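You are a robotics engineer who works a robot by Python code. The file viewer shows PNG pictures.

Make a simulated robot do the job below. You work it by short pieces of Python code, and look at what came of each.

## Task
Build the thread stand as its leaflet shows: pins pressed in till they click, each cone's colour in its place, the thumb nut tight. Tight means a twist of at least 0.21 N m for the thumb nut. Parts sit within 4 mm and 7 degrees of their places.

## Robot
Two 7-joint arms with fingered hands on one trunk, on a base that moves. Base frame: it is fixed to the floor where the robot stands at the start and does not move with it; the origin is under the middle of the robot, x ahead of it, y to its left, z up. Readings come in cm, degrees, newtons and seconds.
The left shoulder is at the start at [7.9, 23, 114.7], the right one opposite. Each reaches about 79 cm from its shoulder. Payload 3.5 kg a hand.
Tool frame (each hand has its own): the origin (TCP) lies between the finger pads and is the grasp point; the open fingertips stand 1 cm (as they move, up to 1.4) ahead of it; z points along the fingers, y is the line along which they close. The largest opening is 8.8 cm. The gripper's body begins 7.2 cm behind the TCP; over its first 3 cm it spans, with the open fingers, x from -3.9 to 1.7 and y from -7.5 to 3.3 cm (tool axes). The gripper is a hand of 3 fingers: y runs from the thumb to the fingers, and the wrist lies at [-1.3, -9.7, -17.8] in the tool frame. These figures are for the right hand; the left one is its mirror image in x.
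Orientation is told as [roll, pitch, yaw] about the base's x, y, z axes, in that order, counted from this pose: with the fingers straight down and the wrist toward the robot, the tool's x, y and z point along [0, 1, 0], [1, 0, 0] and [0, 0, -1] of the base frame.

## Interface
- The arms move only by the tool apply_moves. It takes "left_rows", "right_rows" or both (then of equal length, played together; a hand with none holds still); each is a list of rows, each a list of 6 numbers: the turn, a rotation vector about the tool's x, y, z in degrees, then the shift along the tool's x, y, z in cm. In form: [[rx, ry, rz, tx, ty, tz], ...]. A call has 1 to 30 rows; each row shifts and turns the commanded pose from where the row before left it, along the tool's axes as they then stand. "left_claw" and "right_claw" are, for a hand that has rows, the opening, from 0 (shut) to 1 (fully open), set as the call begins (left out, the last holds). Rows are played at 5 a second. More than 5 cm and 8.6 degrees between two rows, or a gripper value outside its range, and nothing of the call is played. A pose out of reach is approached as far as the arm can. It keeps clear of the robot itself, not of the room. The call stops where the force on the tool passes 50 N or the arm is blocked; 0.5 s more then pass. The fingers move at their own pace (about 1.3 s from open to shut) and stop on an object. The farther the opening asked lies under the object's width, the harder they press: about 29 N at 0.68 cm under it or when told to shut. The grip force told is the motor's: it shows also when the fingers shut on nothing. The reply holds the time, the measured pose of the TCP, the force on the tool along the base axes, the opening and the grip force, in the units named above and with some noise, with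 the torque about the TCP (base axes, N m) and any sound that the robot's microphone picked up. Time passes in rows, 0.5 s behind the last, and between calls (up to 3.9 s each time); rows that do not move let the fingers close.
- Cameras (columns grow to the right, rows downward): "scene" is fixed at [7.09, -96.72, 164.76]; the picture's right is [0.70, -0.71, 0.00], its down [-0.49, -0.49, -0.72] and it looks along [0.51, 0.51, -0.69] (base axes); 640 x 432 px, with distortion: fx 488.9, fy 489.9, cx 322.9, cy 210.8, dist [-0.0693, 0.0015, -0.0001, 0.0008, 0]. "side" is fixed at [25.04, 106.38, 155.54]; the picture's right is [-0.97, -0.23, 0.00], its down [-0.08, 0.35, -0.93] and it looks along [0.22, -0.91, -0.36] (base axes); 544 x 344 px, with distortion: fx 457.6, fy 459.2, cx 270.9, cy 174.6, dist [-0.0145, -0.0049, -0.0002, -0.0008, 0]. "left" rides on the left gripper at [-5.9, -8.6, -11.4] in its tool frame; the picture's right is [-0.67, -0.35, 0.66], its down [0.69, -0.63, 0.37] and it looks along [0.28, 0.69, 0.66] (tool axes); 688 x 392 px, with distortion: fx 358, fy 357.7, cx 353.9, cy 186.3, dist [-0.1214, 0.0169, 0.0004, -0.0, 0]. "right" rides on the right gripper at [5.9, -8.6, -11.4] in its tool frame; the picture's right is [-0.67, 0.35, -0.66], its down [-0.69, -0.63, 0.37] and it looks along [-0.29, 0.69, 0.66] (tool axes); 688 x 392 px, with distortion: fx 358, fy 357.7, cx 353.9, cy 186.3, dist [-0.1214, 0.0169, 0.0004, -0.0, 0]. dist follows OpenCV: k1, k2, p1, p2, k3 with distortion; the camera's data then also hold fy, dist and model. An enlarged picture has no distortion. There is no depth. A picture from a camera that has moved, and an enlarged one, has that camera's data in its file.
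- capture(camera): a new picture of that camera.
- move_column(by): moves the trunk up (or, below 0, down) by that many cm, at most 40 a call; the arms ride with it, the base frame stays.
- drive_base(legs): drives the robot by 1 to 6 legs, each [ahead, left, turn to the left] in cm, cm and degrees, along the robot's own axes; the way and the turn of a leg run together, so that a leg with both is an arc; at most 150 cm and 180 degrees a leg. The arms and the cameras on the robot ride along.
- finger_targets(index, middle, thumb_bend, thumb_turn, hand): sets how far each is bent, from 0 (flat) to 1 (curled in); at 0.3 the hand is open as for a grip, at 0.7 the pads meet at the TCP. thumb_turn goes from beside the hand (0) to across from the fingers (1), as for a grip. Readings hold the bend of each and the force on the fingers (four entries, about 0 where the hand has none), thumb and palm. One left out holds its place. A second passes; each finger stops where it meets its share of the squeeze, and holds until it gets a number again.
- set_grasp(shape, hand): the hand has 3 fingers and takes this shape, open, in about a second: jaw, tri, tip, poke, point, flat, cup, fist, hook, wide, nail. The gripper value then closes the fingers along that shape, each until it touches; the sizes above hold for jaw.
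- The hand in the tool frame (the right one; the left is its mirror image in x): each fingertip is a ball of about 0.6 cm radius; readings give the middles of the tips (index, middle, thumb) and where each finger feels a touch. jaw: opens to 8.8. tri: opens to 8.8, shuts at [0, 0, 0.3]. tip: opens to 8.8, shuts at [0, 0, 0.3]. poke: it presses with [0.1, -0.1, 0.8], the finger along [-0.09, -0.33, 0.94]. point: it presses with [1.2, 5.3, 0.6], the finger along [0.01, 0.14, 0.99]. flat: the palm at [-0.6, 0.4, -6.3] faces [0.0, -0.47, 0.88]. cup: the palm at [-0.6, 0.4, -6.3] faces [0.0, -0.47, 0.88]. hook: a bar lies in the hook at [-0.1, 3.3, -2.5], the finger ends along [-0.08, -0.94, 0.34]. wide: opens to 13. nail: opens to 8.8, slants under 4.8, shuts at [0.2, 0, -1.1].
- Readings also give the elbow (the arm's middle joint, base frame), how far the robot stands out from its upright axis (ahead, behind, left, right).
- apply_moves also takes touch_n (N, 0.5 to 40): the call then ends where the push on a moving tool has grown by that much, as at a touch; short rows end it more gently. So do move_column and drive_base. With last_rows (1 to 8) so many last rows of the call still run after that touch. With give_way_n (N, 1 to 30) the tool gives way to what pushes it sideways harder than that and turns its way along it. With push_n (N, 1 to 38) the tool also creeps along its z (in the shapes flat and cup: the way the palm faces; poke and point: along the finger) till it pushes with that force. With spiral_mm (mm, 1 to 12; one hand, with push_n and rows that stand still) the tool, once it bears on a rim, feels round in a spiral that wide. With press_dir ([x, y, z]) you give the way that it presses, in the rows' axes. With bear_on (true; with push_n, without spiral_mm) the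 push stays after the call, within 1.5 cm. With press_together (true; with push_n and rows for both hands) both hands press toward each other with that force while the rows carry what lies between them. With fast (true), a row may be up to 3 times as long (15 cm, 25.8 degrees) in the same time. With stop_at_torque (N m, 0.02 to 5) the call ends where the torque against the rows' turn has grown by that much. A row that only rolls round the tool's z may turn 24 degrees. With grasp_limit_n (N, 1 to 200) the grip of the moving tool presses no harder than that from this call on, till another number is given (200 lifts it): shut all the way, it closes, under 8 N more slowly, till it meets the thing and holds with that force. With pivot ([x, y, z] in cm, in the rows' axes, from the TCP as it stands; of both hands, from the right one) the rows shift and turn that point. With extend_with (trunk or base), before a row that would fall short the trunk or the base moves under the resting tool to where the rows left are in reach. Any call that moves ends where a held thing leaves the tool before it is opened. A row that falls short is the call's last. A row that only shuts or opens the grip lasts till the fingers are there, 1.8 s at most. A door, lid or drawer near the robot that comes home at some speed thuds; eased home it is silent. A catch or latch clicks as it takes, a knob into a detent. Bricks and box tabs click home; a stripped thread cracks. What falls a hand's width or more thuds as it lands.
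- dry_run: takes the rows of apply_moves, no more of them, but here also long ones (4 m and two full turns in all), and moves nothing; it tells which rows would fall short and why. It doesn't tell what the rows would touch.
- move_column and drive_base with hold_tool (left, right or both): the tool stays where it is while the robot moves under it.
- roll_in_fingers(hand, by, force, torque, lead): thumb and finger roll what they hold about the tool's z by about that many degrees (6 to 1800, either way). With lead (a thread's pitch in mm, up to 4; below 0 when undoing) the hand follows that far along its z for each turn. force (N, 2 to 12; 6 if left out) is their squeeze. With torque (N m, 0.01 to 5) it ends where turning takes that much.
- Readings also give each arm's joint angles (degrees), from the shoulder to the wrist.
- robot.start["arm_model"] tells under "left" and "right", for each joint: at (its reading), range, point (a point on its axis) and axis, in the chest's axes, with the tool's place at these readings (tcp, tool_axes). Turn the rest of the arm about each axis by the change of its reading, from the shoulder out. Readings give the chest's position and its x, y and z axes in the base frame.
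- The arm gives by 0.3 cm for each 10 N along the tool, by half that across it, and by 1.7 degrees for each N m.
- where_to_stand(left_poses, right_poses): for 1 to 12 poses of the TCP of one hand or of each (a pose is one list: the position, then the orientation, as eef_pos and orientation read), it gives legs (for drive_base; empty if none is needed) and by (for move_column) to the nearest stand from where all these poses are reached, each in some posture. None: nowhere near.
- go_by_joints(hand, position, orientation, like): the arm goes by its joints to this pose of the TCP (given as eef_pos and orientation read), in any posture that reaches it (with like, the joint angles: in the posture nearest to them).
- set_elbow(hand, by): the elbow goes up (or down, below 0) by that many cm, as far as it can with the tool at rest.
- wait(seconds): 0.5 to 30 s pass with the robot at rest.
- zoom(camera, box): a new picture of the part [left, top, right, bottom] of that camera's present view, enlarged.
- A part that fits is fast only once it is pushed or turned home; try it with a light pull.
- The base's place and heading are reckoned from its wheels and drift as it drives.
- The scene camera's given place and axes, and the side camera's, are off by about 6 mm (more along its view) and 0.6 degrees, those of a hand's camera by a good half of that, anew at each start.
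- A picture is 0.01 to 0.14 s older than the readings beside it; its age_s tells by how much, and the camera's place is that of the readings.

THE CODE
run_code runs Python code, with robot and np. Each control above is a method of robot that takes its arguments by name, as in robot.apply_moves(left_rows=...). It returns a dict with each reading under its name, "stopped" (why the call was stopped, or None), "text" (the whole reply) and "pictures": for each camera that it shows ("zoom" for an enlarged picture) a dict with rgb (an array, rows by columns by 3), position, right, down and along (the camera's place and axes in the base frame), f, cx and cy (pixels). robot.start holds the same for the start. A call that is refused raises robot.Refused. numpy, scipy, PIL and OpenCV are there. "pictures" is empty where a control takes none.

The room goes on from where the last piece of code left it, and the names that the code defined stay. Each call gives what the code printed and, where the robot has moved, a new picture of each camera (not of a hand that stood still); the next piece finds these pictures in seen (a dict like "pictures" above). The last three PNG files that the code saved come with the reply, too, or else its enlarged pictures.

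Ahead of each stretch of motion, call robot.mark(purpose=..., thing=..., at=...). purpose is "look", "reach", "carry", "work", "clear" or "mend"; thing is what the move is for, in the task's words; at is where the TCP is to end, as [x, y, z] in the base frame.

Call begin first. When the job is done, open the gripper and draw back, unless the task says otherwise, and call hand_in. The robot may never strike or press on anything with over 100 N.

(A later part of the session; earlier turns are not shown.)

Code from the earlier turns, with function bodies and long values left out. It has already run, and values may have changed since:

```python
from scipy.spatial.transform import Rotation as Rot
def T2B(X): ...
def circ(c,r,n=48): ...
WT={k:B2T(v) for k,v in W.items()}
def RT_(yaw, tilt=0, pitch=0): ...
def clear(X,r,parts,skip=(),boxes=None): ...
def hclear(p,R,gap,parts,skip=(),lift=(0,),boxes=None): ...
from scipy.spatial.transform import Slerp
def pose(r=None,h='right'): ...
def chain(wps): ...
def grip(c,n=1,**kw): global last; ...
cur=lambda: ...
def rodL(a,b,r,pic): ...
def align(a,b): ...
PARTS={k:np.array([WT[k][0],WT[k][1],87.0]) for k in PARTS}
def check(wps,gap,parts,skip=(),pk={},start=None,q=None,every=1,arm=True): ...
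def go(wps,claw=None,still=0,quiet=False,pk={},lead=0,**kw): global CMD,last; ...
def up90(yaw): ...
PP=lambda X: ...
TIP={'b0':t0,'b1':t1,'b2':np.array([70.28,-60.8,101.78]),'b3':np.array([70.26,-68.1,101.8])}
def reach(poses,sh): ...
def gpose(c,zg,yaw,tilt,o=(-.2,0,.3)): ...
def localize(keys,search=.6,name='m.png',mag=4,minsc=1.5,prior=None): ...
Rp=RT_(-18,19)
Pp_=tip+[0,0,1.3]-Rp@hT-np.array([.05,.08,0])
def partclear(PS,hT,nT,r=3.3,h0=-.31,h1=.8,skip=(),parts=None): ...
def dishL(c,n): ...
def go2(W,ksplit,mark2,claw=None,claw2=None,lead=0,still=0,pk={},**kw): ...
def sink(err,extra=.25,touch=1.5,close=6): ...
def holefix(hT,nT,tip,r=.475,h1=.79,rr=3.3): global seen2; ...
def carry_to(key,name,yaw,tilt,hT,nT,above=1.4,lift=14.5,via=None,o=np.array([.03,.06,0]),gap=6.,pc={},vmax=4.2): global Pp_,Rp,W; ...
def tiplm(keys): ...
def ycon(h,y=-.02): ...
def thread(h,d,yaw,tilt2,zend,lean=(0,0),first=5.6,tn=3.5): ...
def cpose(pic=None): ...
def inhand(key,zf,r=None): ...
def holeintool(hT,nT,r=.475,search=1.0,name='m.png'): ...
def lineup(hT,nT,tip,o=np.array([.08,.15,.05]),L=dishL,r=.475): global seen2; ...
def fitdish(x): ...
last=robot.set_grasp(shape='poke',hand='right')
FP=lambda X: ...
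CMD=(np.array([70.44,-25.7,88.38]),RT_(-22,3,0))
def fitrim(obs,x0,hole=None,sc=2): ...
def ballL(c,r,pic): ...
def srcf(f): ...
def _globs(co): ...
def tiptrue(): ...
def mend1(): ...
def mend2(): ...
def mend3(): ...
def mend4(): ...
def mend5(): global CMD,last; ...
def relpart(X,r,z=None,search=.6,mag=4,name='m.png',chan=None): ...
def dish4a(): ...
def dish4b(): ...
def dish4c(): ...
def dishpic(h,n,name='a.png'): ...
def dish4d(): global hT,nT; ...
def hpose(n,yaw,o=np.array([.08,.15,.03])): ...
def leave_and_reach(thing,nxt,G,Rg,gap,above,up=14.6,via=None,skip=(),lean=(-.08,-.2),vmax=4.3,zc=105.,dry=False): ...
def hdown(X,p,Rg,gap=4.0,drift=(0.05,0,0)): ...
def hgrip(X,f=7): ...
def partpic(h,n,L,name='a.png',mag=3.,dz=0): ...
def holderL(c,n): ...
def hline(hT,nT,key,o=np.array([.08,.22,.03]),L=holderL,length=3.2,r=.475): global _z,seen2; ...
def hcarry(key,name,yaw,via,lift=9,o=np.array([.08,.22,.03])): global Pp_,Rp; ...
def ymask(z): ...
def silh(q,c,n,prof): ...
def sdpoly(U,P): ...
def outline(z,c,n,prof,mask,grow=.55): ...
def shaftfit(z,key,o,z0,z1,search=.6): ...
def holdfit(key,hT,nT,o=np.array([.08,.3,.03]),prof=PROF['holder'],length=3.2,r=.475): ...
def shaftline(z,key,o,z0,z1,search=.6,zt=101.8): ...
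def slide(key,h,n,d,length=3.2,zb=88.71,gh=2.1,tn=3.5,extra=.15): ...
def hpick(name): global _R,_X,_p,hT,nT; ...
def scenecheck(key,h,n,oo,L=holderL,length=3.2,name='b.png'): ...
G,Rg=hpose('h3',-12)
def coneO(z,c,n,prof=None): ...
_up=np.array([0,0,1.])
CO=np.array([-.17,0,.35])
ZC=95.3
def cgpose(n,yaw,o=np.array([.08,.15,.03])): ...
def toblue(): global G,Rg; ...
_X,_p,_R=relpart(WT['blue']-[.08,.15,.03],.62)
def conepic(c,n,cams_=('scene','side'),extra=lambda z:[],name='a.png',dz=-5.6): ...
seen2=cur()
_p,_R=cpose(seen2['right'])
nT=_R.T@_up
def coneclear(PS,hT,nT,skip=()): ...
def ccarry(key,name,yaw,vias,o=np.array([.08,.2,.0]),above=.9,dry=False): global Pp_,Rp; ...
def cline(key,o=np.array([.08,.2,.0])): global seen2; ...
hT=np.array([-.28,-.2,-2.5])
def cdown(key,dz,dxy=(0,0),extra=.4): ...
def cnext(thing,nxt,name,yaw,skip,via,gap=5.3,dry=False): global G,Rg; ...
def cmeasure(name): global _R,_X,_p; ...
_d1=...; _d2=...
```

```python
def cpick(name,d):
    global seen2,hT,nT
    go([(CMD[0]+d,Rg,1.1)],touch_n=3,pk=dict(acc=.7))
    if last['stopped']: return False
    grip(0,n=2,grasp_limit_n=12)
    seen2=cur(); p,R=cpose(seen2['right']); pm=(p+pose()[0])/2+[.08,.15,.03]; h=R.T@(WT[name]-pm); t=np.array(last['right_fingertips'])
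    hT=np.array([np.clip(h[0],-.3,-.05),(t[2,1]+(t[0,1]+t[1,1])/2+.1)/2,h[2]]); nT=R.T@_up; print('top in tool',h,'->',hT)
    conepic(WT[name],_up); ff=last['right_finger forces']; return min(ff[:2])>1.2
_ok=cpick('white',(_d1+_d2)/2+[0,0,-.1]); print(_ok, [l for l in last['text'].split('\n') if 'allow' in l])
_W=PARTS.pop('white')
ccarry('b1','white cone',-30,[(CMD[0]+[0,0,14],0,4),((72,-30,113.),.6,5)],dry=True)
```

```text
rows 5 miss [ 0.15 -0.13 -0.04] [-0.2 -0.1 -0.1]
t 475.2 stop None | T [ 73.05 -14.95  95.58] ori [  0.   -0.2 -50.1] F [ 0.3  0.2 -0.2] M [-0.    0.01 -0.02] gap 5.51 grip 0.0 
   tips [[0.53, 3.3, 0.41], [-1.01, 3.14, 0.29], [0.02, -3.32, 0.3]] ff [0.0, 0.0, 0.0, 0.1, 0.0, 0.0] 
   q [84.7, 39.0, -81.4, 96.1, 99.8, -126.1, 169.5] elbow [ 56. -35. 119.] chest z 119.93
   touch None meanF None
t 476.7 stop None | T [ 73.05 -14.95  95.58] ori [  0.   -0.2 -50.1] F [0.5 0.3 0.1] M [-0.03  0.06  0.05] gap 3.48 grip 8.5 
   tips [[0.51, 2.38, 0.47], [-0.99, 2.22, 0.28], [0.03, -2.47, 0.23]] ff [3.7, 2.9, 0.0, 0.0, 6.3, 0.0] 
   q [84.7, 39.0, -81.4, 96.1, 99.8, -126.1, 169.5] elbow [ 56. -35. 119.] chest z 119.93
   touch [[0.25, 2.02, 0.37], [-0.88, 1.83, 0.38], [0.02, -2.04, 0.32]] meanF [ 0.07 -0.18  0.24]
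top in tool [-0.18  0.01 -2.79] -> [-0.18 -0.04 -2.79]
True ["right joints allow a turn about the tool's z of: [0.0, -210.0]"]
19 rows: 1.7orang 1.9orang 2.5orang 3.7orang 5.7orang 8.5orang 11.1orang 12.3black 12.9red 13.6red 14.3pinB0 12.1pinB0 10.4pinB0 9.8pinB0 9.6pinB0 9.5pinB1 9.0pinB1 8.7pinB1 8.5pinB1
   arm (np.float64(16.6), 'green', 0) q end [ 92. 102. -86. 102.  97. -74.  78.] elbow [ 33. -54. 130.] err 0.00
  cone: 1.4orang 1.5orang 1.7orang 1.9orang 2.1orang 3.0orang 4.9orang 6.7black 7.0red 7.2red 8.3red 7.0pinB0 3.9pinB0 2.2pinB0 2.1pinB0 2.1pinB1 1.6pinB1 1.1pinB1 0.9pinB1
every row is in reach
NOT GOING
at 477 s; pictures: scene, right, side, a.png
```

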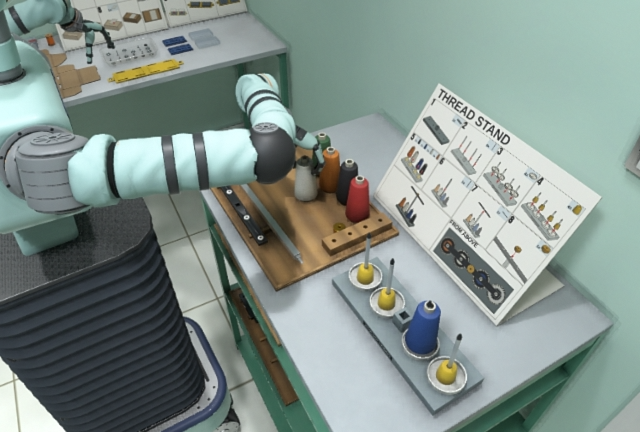

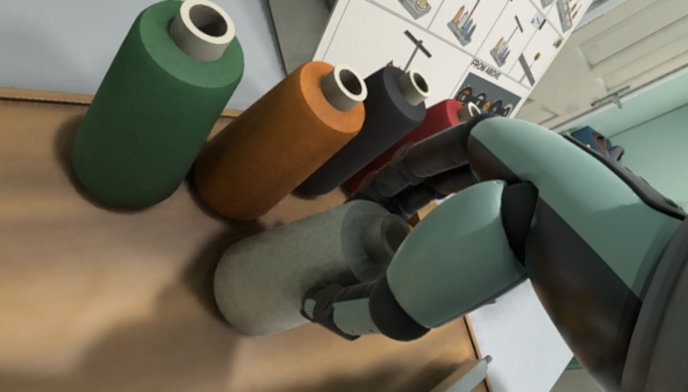

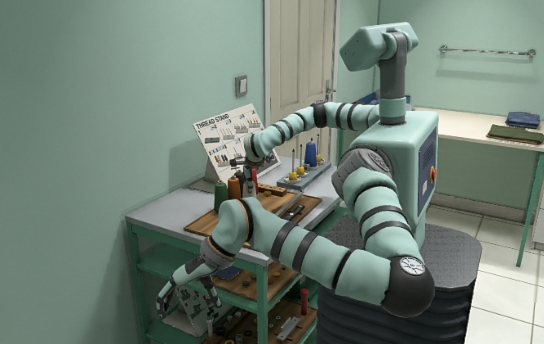

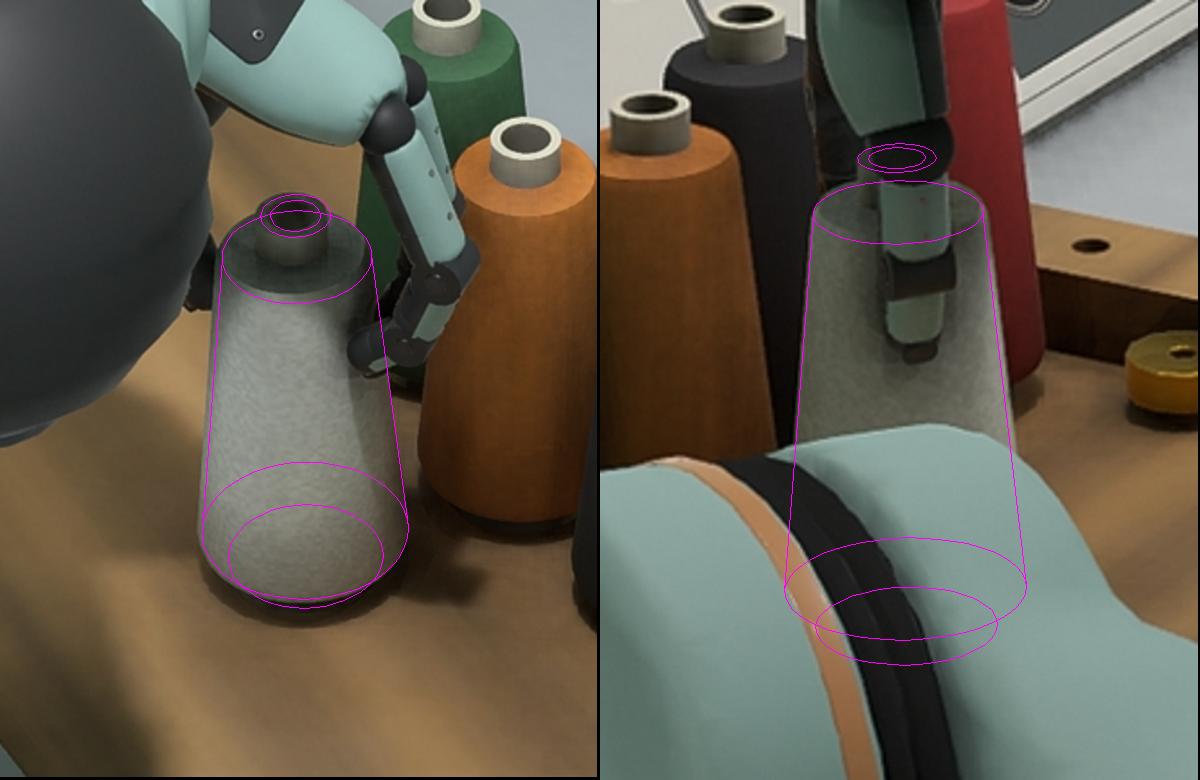

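```python
if ccarry('b1','white cone',-22,[(CMD[0]+[0,0,14],.35,4),((72,-30,113.),.7,5)],above=1.05): _c,_n=cline('b1')
```

```text
19 rows: 1.7orang 1.9orang 2.5orang 3.6orang 5.6orang 8.4orang 10.9orang 12.3black 12.9red 13.5red 14.6pinB0 12.3pinB0 10.6pinB0 9.9pinB0 9.7pinB0 9.7pinB1 9.2pinB1 8.8pinB1 8.6pinB1
   arm (np.float64(16.6), 'green', 0) q end [ 86. 103. -79. 101.  99. -70.  66.] elbow [ 33. -54. 130.] err 0.00
  cone: 1.4orang 1.5orang 1.7orang 1.8orang 2.1orang 3.0orang 4.9orang 6.6black 7.0red 7.2red 8.3red 7.0pinB0 3.9pinB0 2.3pinB0 2.2pinB0 2.3pinB1 1.7pinB1 1.2pinB1 1.0pinB1
every row is in reach
rows 20 miss [-0.08  0.13 -0.16] [-0.3  0.1 -0.5]
t 481.6 stop None | T [ 70.17 -50.85 111.23] ori [ -0.3   0.  -22.5] F [-0.3 -0.5 -1.5] M [ 0.02 -0.    0.01] gap 3.38 grip 11.8 
   tips [[0.5, 2.22, 0.32], [-0.99, 2.22, 0.28], [0.07, -2.45, 0.39]] ff [5.9, 4.5, 0.1, 0.0, 10.3, 0.0] 
   q [52.8, 100.1, -39.8, 101.2, 99.3, -79.0, 69.2] elbow [ 33. -55. 127.] chest z 119.7
   touch [[0.26, 1.88, 0.42], [-0.91, 1.8, 0.35], [-0.01, -2.09, 0.3]] meanF None
model bottom - tip [-0.07  0.04  0.92] top - tip [-0.02  0.08 12.25]
at 482 s; pictures: scene, right, side, a.png
```

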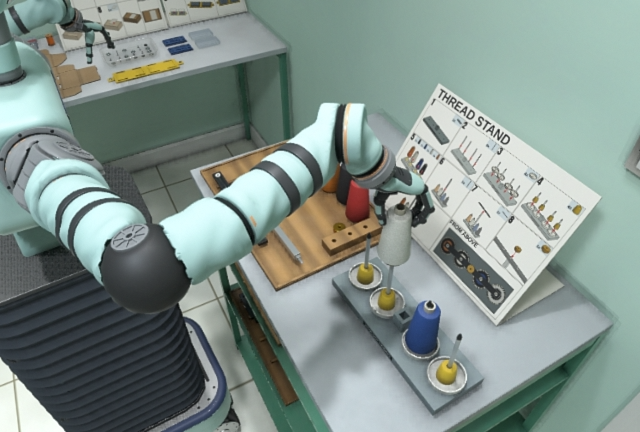

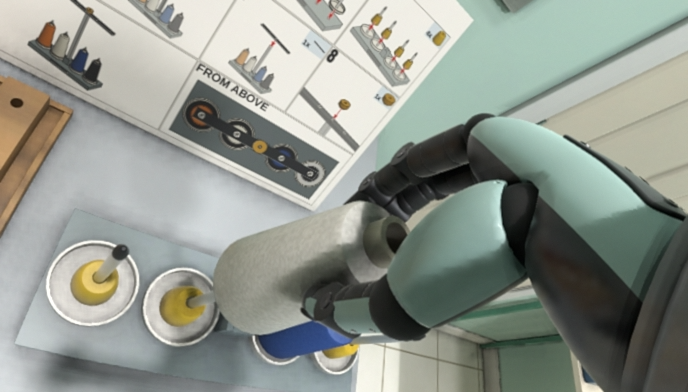

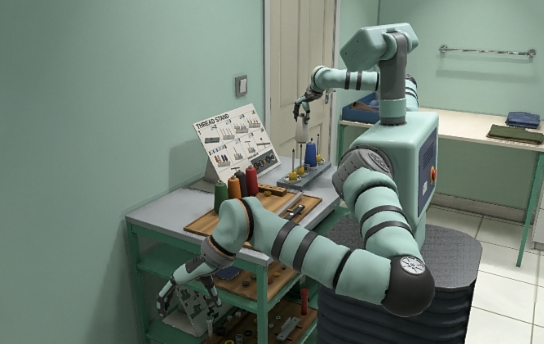

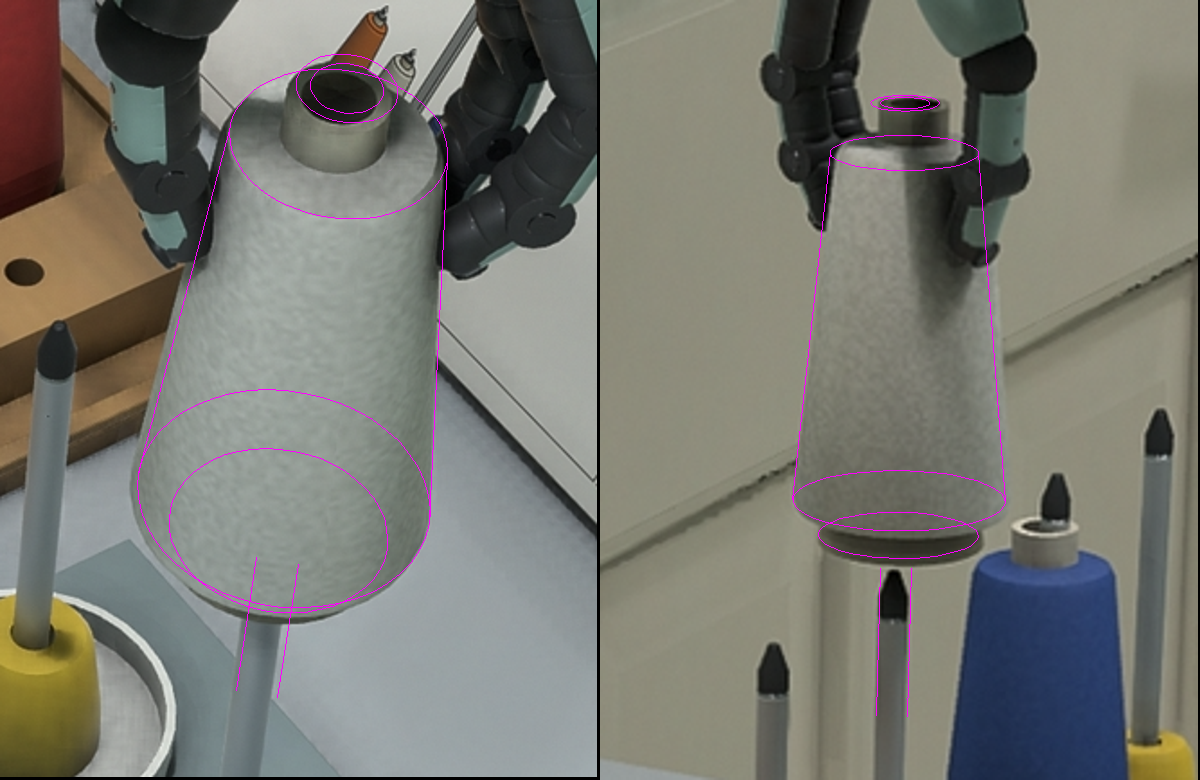

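```python
cdown('b1',13.8,(0.2,0.08))
```

```text
rows 17 miss [ 0.03 -0.03  0.35] [-0.1  0.1 -0.3]
t 488.2 stop stopped in row 17 (right hand): the force on the tool changed by as much as was asked; the commanded pose now lies on the row's line, as far along as the tool got | T [ 70.46 -50.9   97.5 ] ori [ -0.2   0.1 -22.5] F [-0.4  0.4 -0.4] M [0.02 0.01 0.02] gap 3.38 grip 11.7 
   tips [[0.5, 2.22, 0.32], [-0.91, 2.23, 0.26], [0.07, -2.45, 0.39]] ff [5.7, 5.5, 0.0, 0.1, 11.4, 0.1] 
   q [39.6, 92.8, -45.0, 101.9, 77.5, -61.9, 74.4] elbow [ 34. -55. 122.] chest z 119.7
   >> stopped in row 17 (right hand): the force on the tool changed by as much as was asked; the commanded pose now lies on the row's line, as far along as the tool got
   touch [[0.25, 1.92, 0.43], [-0.93, 1.79, 0.25], [0.02, -2.14, 0.35]] meanF None
went down 13.730000000000004 of 13.8
at 488 s; pictures: scene, right, side, a.png
```

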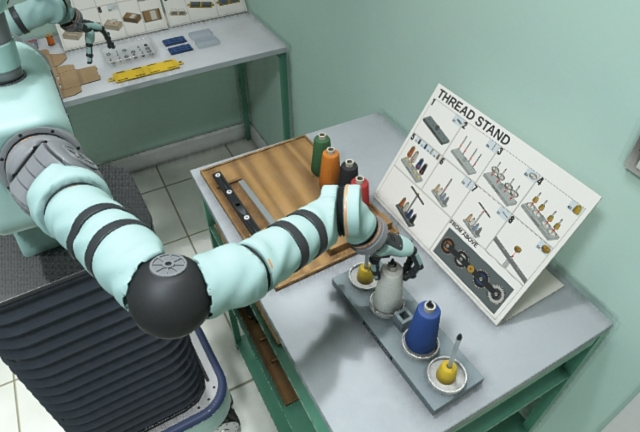

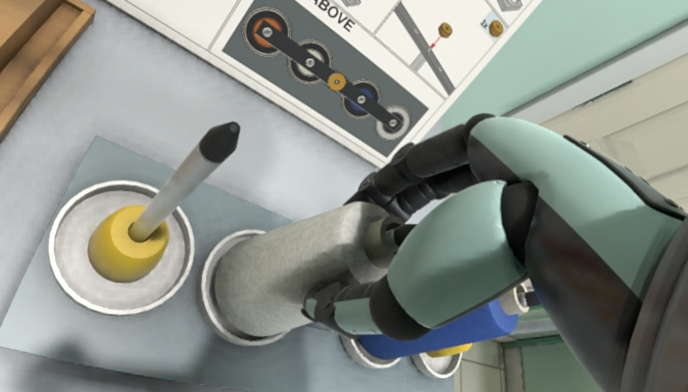

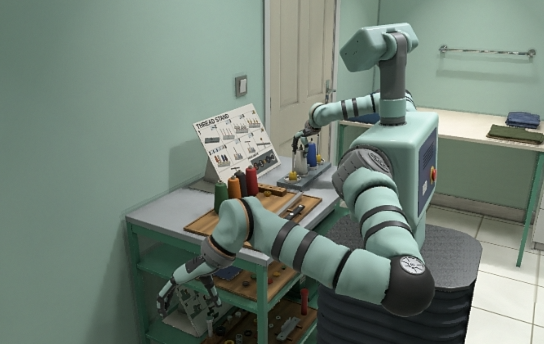

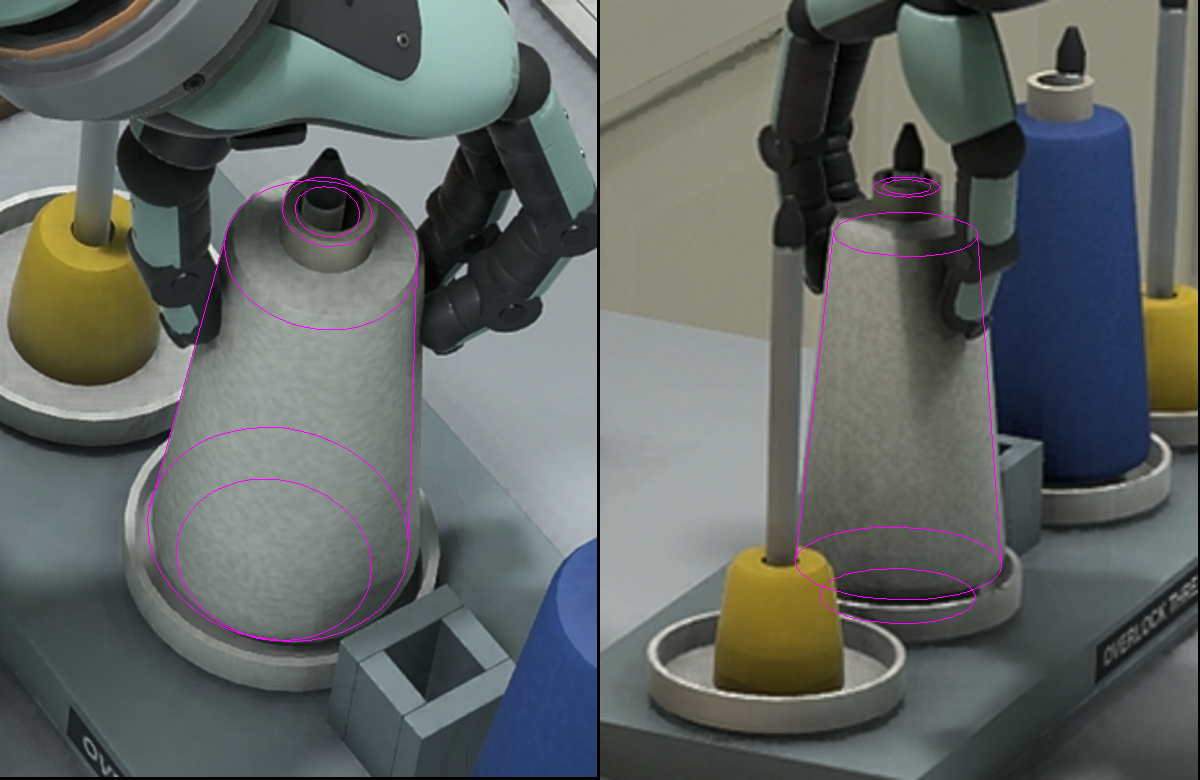

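```python
PARTS['whiteB']=np.array([70.23,-50.82,88.9])
if cnext('white cone','orange cone','orange',-2,('whiteB','dish1','hB1'),(73.5,-35,105.)): _d1,_d2=cmeasure('orange')
conepic(WT['b1']+[0,0,.31+11.55],_up)
```

```text
17 rows: 1.6pinB1 1.7pinB1 2.0pinB1 2.8pinB1 3.5pinB0 2.2pinB0 4.3pinB0 7.7pinB0 6.9red 5.2red 5.0red 4.7black 4.8black 4.3orang 3.0orang 2.0orang 1.5orang
   arm (np.float64(12.3), 'pinB1', 0) q end [ 73.  45. -59.  93.  74. -93.  92.] elbow [ 53. -39. 115.] err 0.00
every row is in reach
t 489.4 stop None | T [ 70.37 -50.87  97.46] ori [ -0.3   0.  -22.5] F [ 0.4 -0.9  0. ] M [0.01 0.03 0.  ] gap 5.3 grip 0.1 
   tips [[0.53, 3.16, 0.44], [-1.0, 3.23, 0.31], [-0.05, -3.3, 0.24]] ff [0.0, 0.0, 0.0, 0.0, 0.0, 0.0] 
   q [39.4, 92.9, -45.1, 101.9, 77.4, -61.6, 74.3] elbow [ 34. -55. 122.] chest z 119.7
   touch None meanF [ 0.07 -0.04  0.06]
rows 18 miss [-0.04  0.16  0.01] [-0.1 -0.3  0.1]
t 493.9 stop None | T [ 79.47 -14.88  99.43] ori [-0.1 -0.3 -1.9] F [ 0.1 -0.3  0. ] M [ 0.02 -0.   -0.03] gap 5.27 grip 0.1 
   tips [[0.53, 3.16, 0.44], [-1.0, 3.23, 0.31], [-0.05, -3.3, 0.24]] ff [0.1, 0.0, 0.1, 0.1, 0.0, 0.0] 
   q [71.2, 44.6, -57.0, 94.1, 73.5, -95.4, 92.6] elbow [ 53. -40. 114.] chest z 119.74
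   touch None meanF None
seen at [ 79.57 -15.11  98.35] in tool [-0.17  0.14  1.13] score 1.1 cpose [ 79.43 -14.93  99.48]
descent by hand camera [ 0.15 -0.01 -3.85] by readings [ 0.04 -0.16 -3.81]
at 494 s; pictures: scene, right, side, m.png, a.png
```

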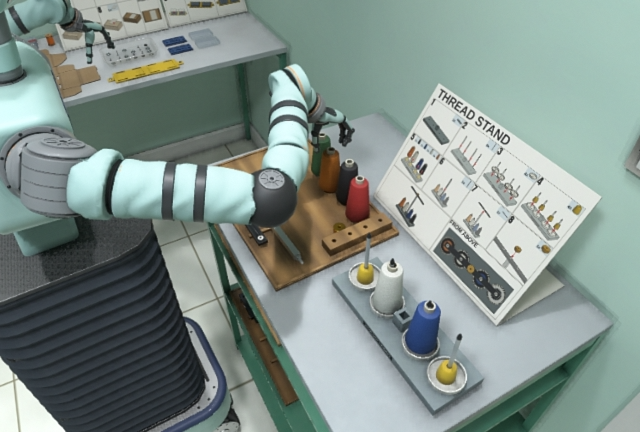

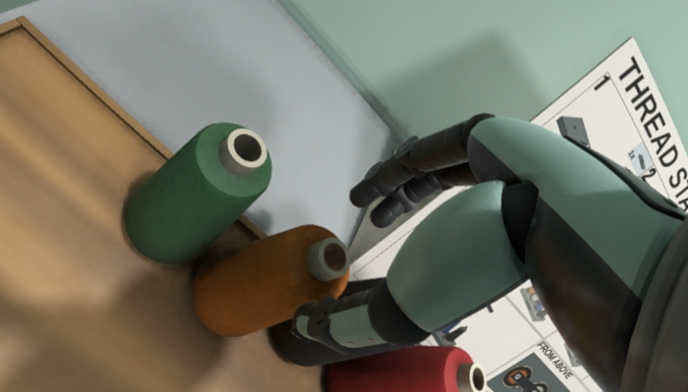

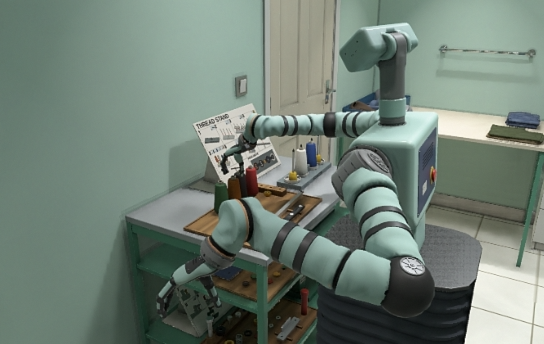

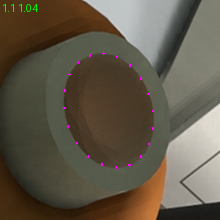

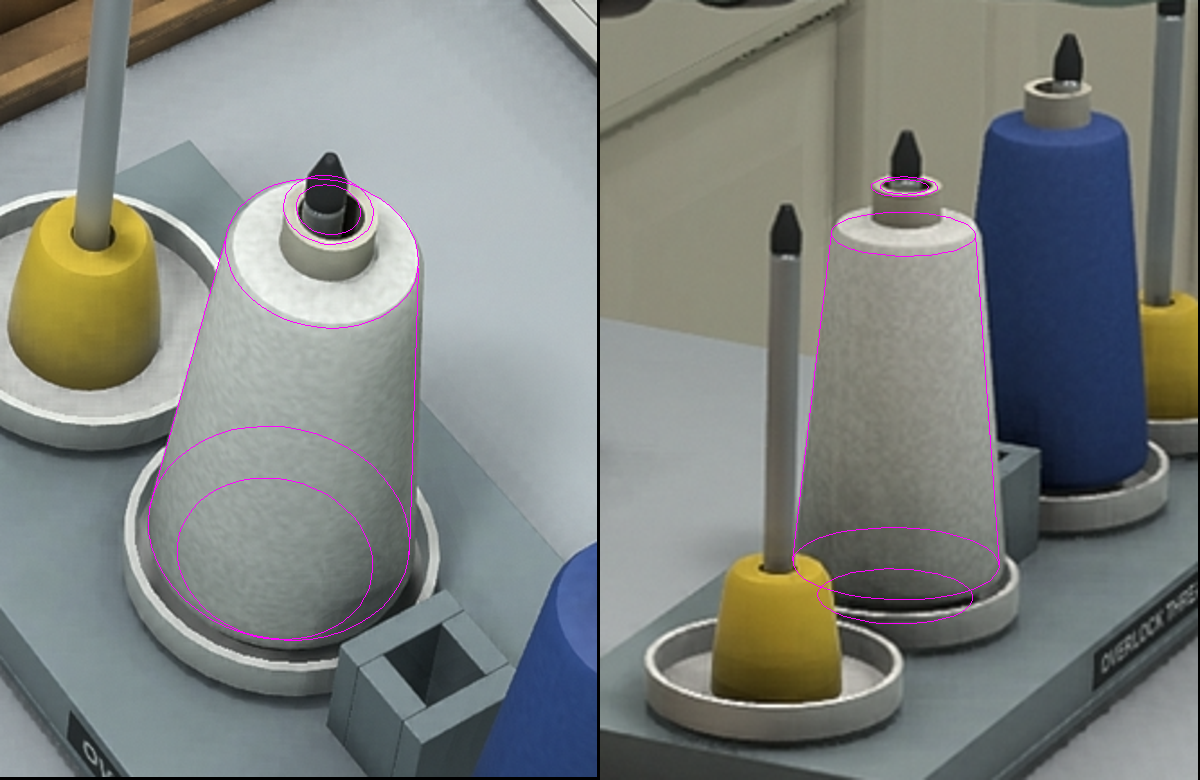

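```python
_ok=cpick('orange',(_d1+_d2)/2+[0,0,-.05]); print(_ok)
if _ok:
    PARTS.pop('orange')
    if ccarry('b0','orange cone',-8,[(CMD[0]+[-3.2,0,13],.1,4),((73,-29,113.),.6,5)],above=1.05): _c,_n=cline('b0')
```

```text
rows 5 miss [-0.08 -0.09  0.15] [-0.2 -0.3  0.1]
t 495.8 stop None | T [ 79.51 -15.17  95.69] ori [-0.2 -0.3 -1.9] F [ 0.3 -0.3 -0.2] M [-0.01 -0.01  0.  ] gap 5.27 grip 0.0 
   tips [[0.53, 3.16, 0.44], [-1.0, 3.23, 0.31], [-0.05, -3.3, 0.24]] ff [0.0, 0.1, 0.0, 0.0, 0.1, 0.0] 
   q [67.5, 43.2, -58.3, 92.7, 68.0, -91.0, 91.4] elbow [ 52. -39. 113.] chest z 119.74
   touch None meanF None
t 497.3 stop None | T [ 79.52 -15.17  95.72] ori [-0.2 -0.3 -1.9] F [ 0.2 -0.4  0.2] M [-0.   -0.03 -0.01] gap 3.42 grip 7.5 
   tips [[0.43, 2.29, 0.26], [-1.08, 2.18, 0.31], [0.04, -2.53, 0.19]] ff [5.2, 2.9, 0.1, 0.0, 7.7, 0.0] 
   q [67.5, 43.2, -58.3, 92.8, 68.0, -91.0, 91.5] elbow [ 52. -39. 113.] chest z 119.74
   touch [[0.46, 1.92, 0.42], [-0.73, 1.9, 0.33], [0.0, -2.09, 0.31]] meanF [0.39 0.1  0.09]
top in tool [-0.03  0.1  -2.64] -> [-0.05 -0.1  -2.64]
True
17 rows: 2.5black 2.6black 2.7black 3.7black 5.6black 8.2black 9.9black 11.1black 12.2red 13.2red 14.2red 12.7pinB0 11.0pinB0 10.1pinB0 9.5pinB0 9.0pinB0 8.8pinB0
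   arm (np.float64(13.6), 'pinB0', 0) q end [ 58.  97. -43. 107. 102. -76.  62.] elbow [ 34. -55. 127.] err 0.00
  cone: 0.6black 0.7black 0.9black 1.3black 1.9black 2.8black 3.9black 4.5black 5.6red 6.4red 7.9red 6.7pinB0 4.0pinB0 2.3pinB0 1.7pinB0 1.2pinB0 1.0pinB0
every row is in reach
rows 18 miss [-0.11 -0.08  0.02] [-0.  -0.1  0.2]
t 502.0 stop None | T [ 70.15 -43.96 111.56] ori [ 0.  -0.1 -7.8] F [ 0.5  0.7 -1.3] M [ 0.03  0.01 -0.01] gap 3.16 grip 12.5 
   tips [[0.47, 2.26, 0.37], [-1.02, 2.11, 0.38], [-0.02, -2.51, 0.35]] ff [7.0, 3.9, 0.0, 0.1, 10.6, 0.0] 
   q [52.2, 96.5, -35.0, 107.3, 101.9, -79.4, 62.6] elbow [ 34. -55. 126.] chest z 119.7
   touch [[0.51, 1.88, 0.48], [-0.71, 1.72, 0.42], [-0.04, -2.09, 0.27]] meanF None
model bottom - tip [-0.01 -0.07  1.07] top - tip [ 0.03 -0.11 12.4 ]
at 502 s; pictures: scene, right, side, a.png
```

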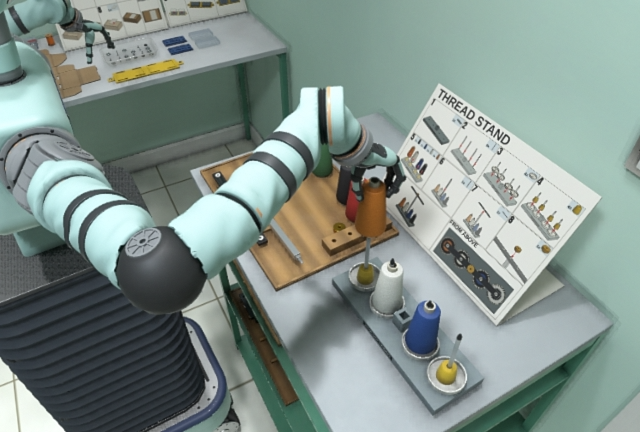

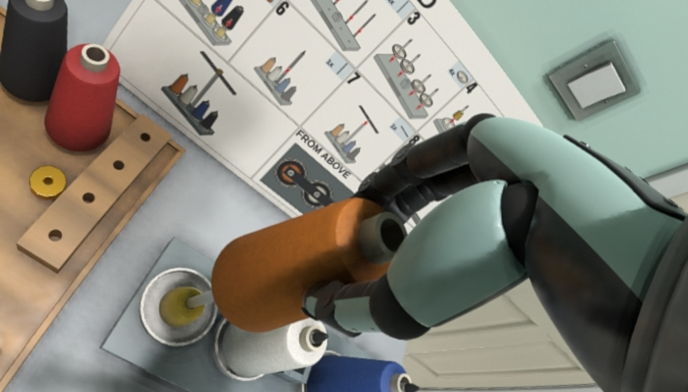

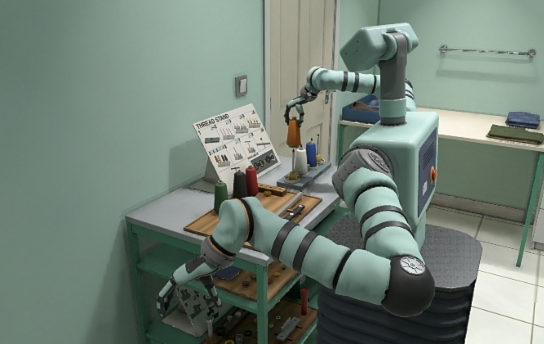

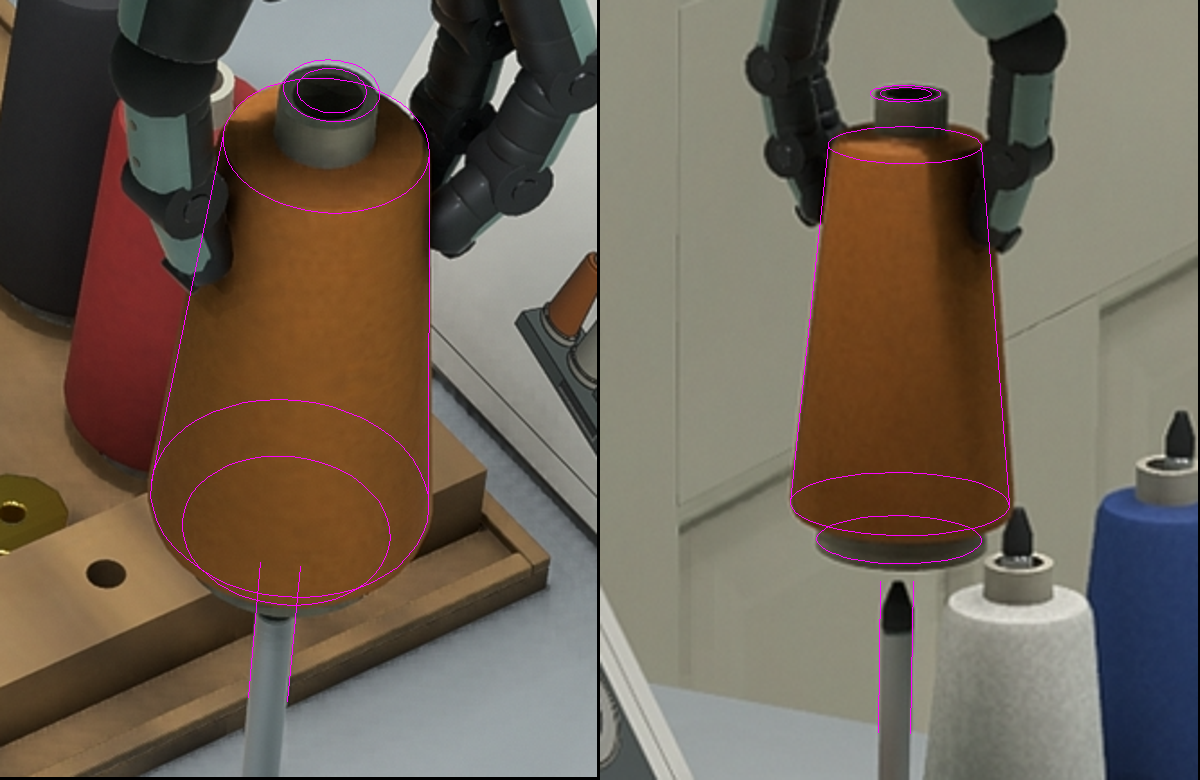

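```python
cdown('b0',13.95,(0.12,0.15))
```

```text
rows 17 miss [-0.07 -0.04  0.46] [0.  0.  0.2]
t 508.8 stop stopped in row 17 (right hand): the force on the tool changed by as much as was asked; the commanded pose now lies on the row's line, as far along as the tool got | T [ 70.28 -43.79  97.66] ori [ 0.   0.  -7.8] F [ 0.1 -0.3  0.2] M [-0.02 -0.01  0.  ] gap 3.29 grip 12.1 
   tips [[0.65, 2.21, 0.32], [-0.9, 2.09, 0.26], [0.05, -2.46, 0.12]] ff [7.6, 3.4, 0.1, 0.0, 11.2, 0.0] 
   q [37.7, 89.2, -40.0, 108.8, 78.0, -62.5, 66.4] elbow [ 34. -56. 120.] chest z 119.7
   >> stopped in row 17 (right hand): the force on the tool changed by as much as was asked; the commanded pose now lies on the row's line, as far along as the tool got
   touch [[0.47, 1.89, 0.28], [-0.72, 1.87, 0.42], [0.11, -2.1, 0.32]] meanF None
went down 13.900000000000006 of 13.95
at 509 s; pictures: scene, right, side, a.png
```

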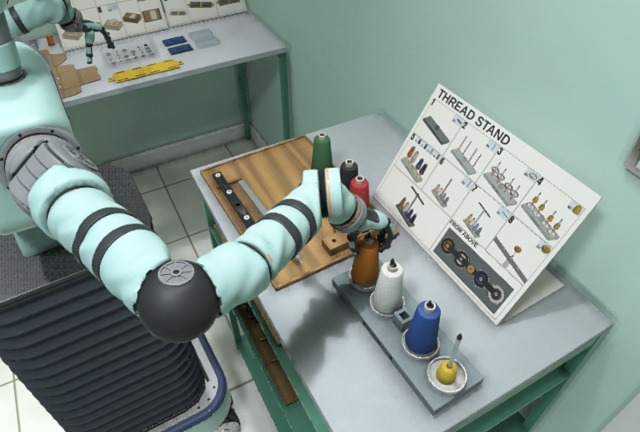

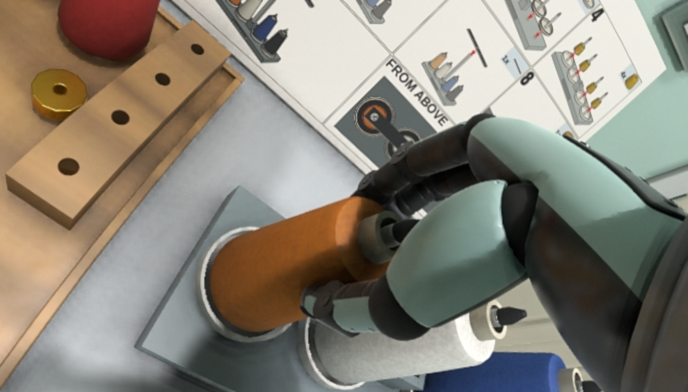

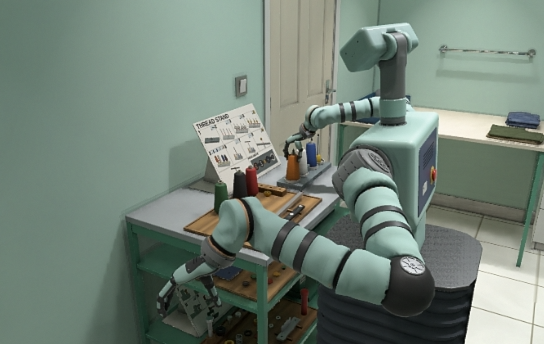

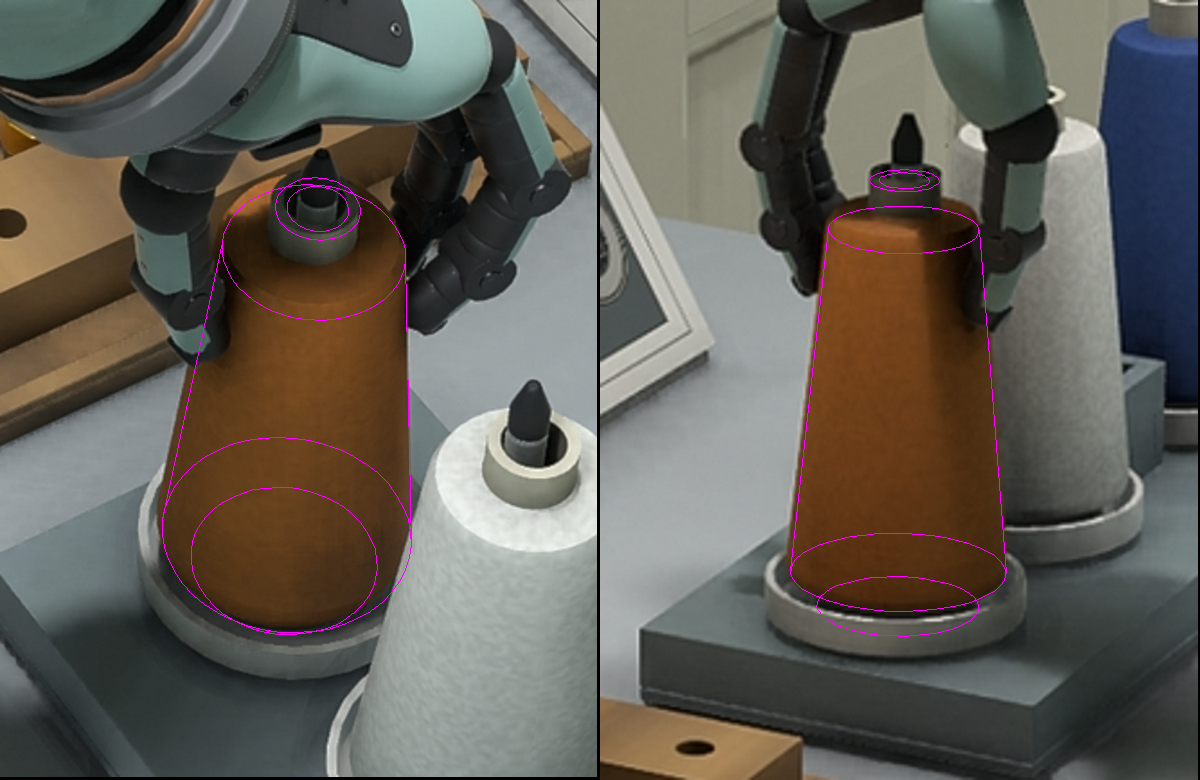

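```python
PARTS['orangeB']=np.array([70.23,-43.64,88.9])
if cnext('orange cone','black cone','black',-2,('orangeB','dish0','hB0'),(74.5,-33,104.6)): _d1,_d2=cmeasure('black')
conepic(WT['b0']+[0,0,.31+11.55],_up)
```

```text
14 rows: 1.7pinB0 1.9pinB0 2.2pinB0 2.7pinB0 3.6pinB0 6.3pinB0 7.4red 5.2red 4.9red 5.0black 4.3black 3.0black 2.0black 1.5black
   arm (np.float64(12.5), 'pinB0', 0) q end [ 68.  51. -54.  91.  74. -89.  82.] elbow [ 51. -42. 115.] err 0.00
every row is in reach
t 510.1 stop None | T [ 70.28 -43.79  97.68] ori [ 0.  -0.1 -7.8] F [ 0.9 -0.8 -0.1] M [ 0.02  0.01 -0.02] gap 5.11 grip 0.1 
   tips [[0.54, 3.19, 0.3], [-0.93, 3.17, 0.3], [0.01, -3.29, 0.37]] ff [0.0, 0.0, 0.0, 0.0, 0.0, 0.1] 
   q [37.7, 89.2, -40.0, 108.8, 78.0, -62.5, 66.4] elbow [ 34. -56. 120.] chest z 119.7
   touch None meanF [ 0.22  0.27 -0.04]
rows 15 miss [-0.15  0.21 -0.34] [ 0.2 -0.  -0.2]
t 513.9 stop None | T [ 80.57 -20.78  99.08] ori [ 0.2 -0.  -2.2] F [ 0.2 -0.1  0.4] M [-0.02 -0.03 -0.01] gap 5.1 grip 0.0 
   tips [[0.54, 3.19, 0.3], [-0.93, 3.17, 0.3], [0.01, -3.29, 0.37]] ff [0.1, 0.0, 0.0, 0.0, 0.1, 0.1] 
   q [66.7, 50.4, -52.3, 92.8, 73.8, -90.1, 82.8] elbow [ 51. -42. 114.] chest z 119.77
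   touch None meanF None
seen at [ 80.61 -21.05  98.34] in tool [-0.14 -0.02  0.73] score 1.2 cpose [ 80.64 -20.91  99.07]
descent by hand camera [-0.02  0.03 -3.45] by readings [ 0.15 -0.21 -3.46]
at 514 s; pictures: scene, right, side, m.png, a.png
```

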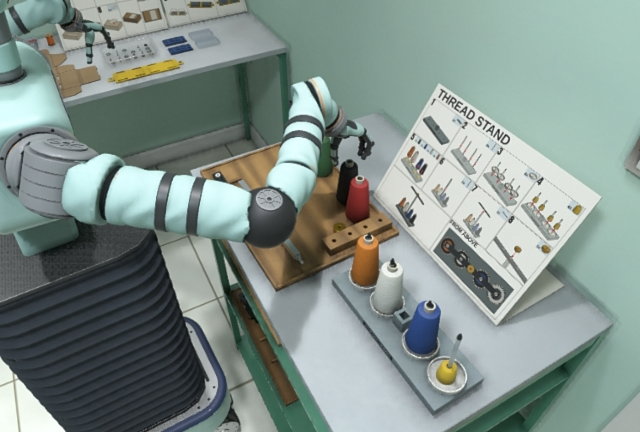

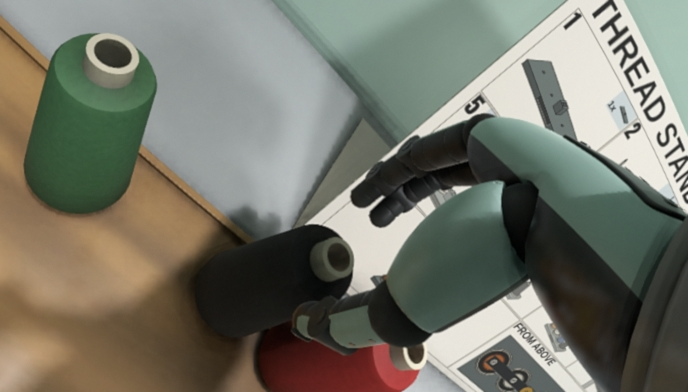

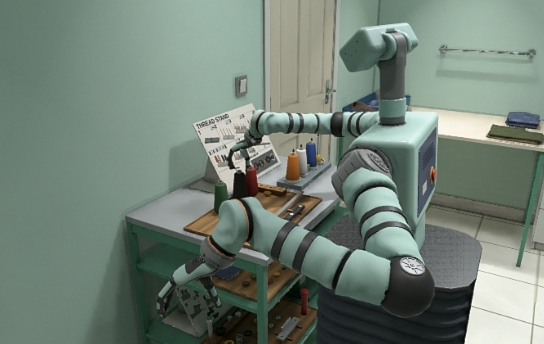

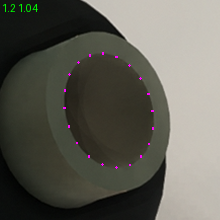

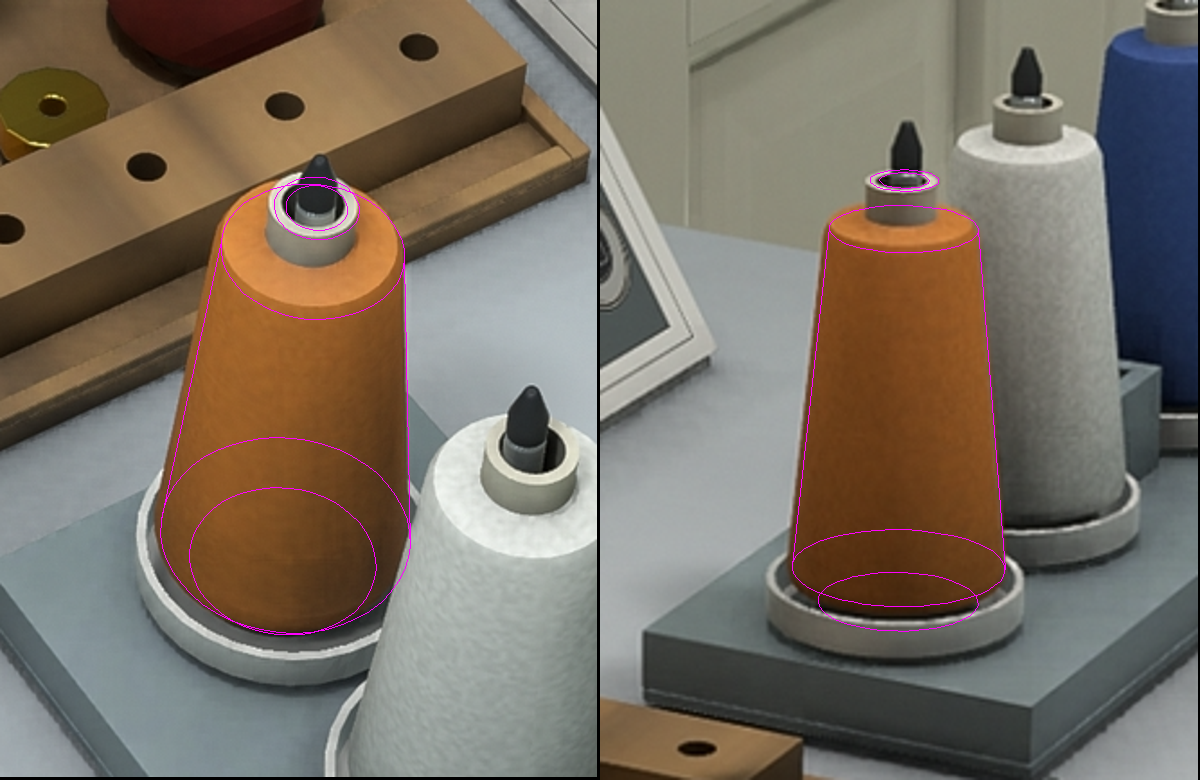

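```python
_ok=cpick('black',(_d1+_d2)/2+[0,0,.05]); print(_ok)
if _ok:
    PARTS.pop('black')
    if ccarry('b3','black cone',-8,[(CMD[0]+[-1.5,.9,14],.1,3.5),((73,-36,113.2),.5,6)],above=1.05): _c,_n=cline('b3')
```

```text
rows 5 miss [ 0.11 -0.03  0.19] [ 0.2 -0.  -0.2]
t 515.7 stop None | T [ 80.85 -21.06  96.12] ori [ 0.2 -0.  -2.2] F [ 0.2 -0.3  0.3] M [-0.   -0.03 -0.01] gap 5.1 grip 0.0 
   tips [[0.54, 3.19, 0.3], [-0.93, 3.17, 0.3], [0.01, -3.29, 0.37]] ff [0.0, 0.0, 0.1, 0.0, 0.1, 0.0] 
   q [63.8, 48.9, -53.3, 91.0, 69.3, -86.0, 81.4] elbow [ 51. -42. 112.] chest z 119.77
   touch None meanF None
t 517.1 stop None | T [ 80.82 -21.05  96.15] ori [ 0.1  0.  -2.2] F [-0.2 -0.1  0.6] M [-0.02 -0.01 -0.01] gap 3.32 grip 9.0 
   tips [[0.52, 2.16, 0.29], [-0.9, 2.18, 0.45], [-0.04, -2.5, 0.33]] ff [5.1, 2.8, 0.0, 0.0, 7.7, 0.0] 
   q [63.8, 48.9, -53.3, 91.0, 69.2, -86.1, 81.4] elbow [ 51. -42. 112.] chest z 119.77
   touch [[0.51, 1.9, 0.36], [-0.72, 1.79, 0.33], [-0.07, -2.12, 0.23]] meanF [-0.13  0.13  0.5 ]
top in tool [-0.08 -0.14 -2.26] -> [-0.08 -0.12 -2.26]
True
23 rows: 3.5red 3.7red 3.8red 4.7red 6.5red 9.0red 10.9red 11.4red 12.0red 13.0red 13.3pinB0 11.6pinB0 10.4pinB0 10.2pinB0 10.4pinB1 10.2pinB1 11.0pinB1 10.3pinB2 10.2pinB2 10.3pinB3 9.8pinB3 9.4pinB3 9.1pinB3
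   arm (np.float64(12.1), 'pinB0', 0) q end [ 50.  90. -29.  53. 118. -80.   7.] elbow [ 36. -55. 123.] err 0.00
  cone: 0.5red 0.6red 0.8red 1.1red 1.5red 2.4red 3.6red 3.5red 4.1red 5.7red 7.5pinB0 4.5pinB0 2.4pinB0 2.3pinB0 2.3pinB1 2.2pinB1 3.4pinB1 2.2pinB2 2.1pinB2 2.2pinB3 1.7pinB3 1.2pinB3 1.0pinB3
every row is in reach
rows 24 miss [ 0.07  0.04 -0.02] [0.  0.  0.2]
t 522.6 stop None | T [ 70.38 -68.18 111.9 ] ori [ 0.   0.  -7.8] F [-0.2 -0.1 -1.2] M [-0.02  0.    0.  ] gap 3.07 grip 11.9 
   tips [[0.52, 2.16, 0.29], [-0.91, 1.96, 0.28], [-0.04, -2.42, 0.28]] ff [8.3, 3.3, 0.1, 0.0, 11.1, 0.0] 
   q [49.0, 90.1, -26.9, 53.9, 117.5, -81.1, 8.0] elbow [ 36. -55. 123.] chest z 119.66
   touch [[0.5, 1.87, 0.39], [-0.64, 1.68, 0.36], [0.01, -1.95, 0.34]] meanF None
model bottom - tip [ 0.17 -0.02  1.06] top - tip [ 0.17  0.   12.39]
at 523 s; pictures: scene, right, side, a.png
```

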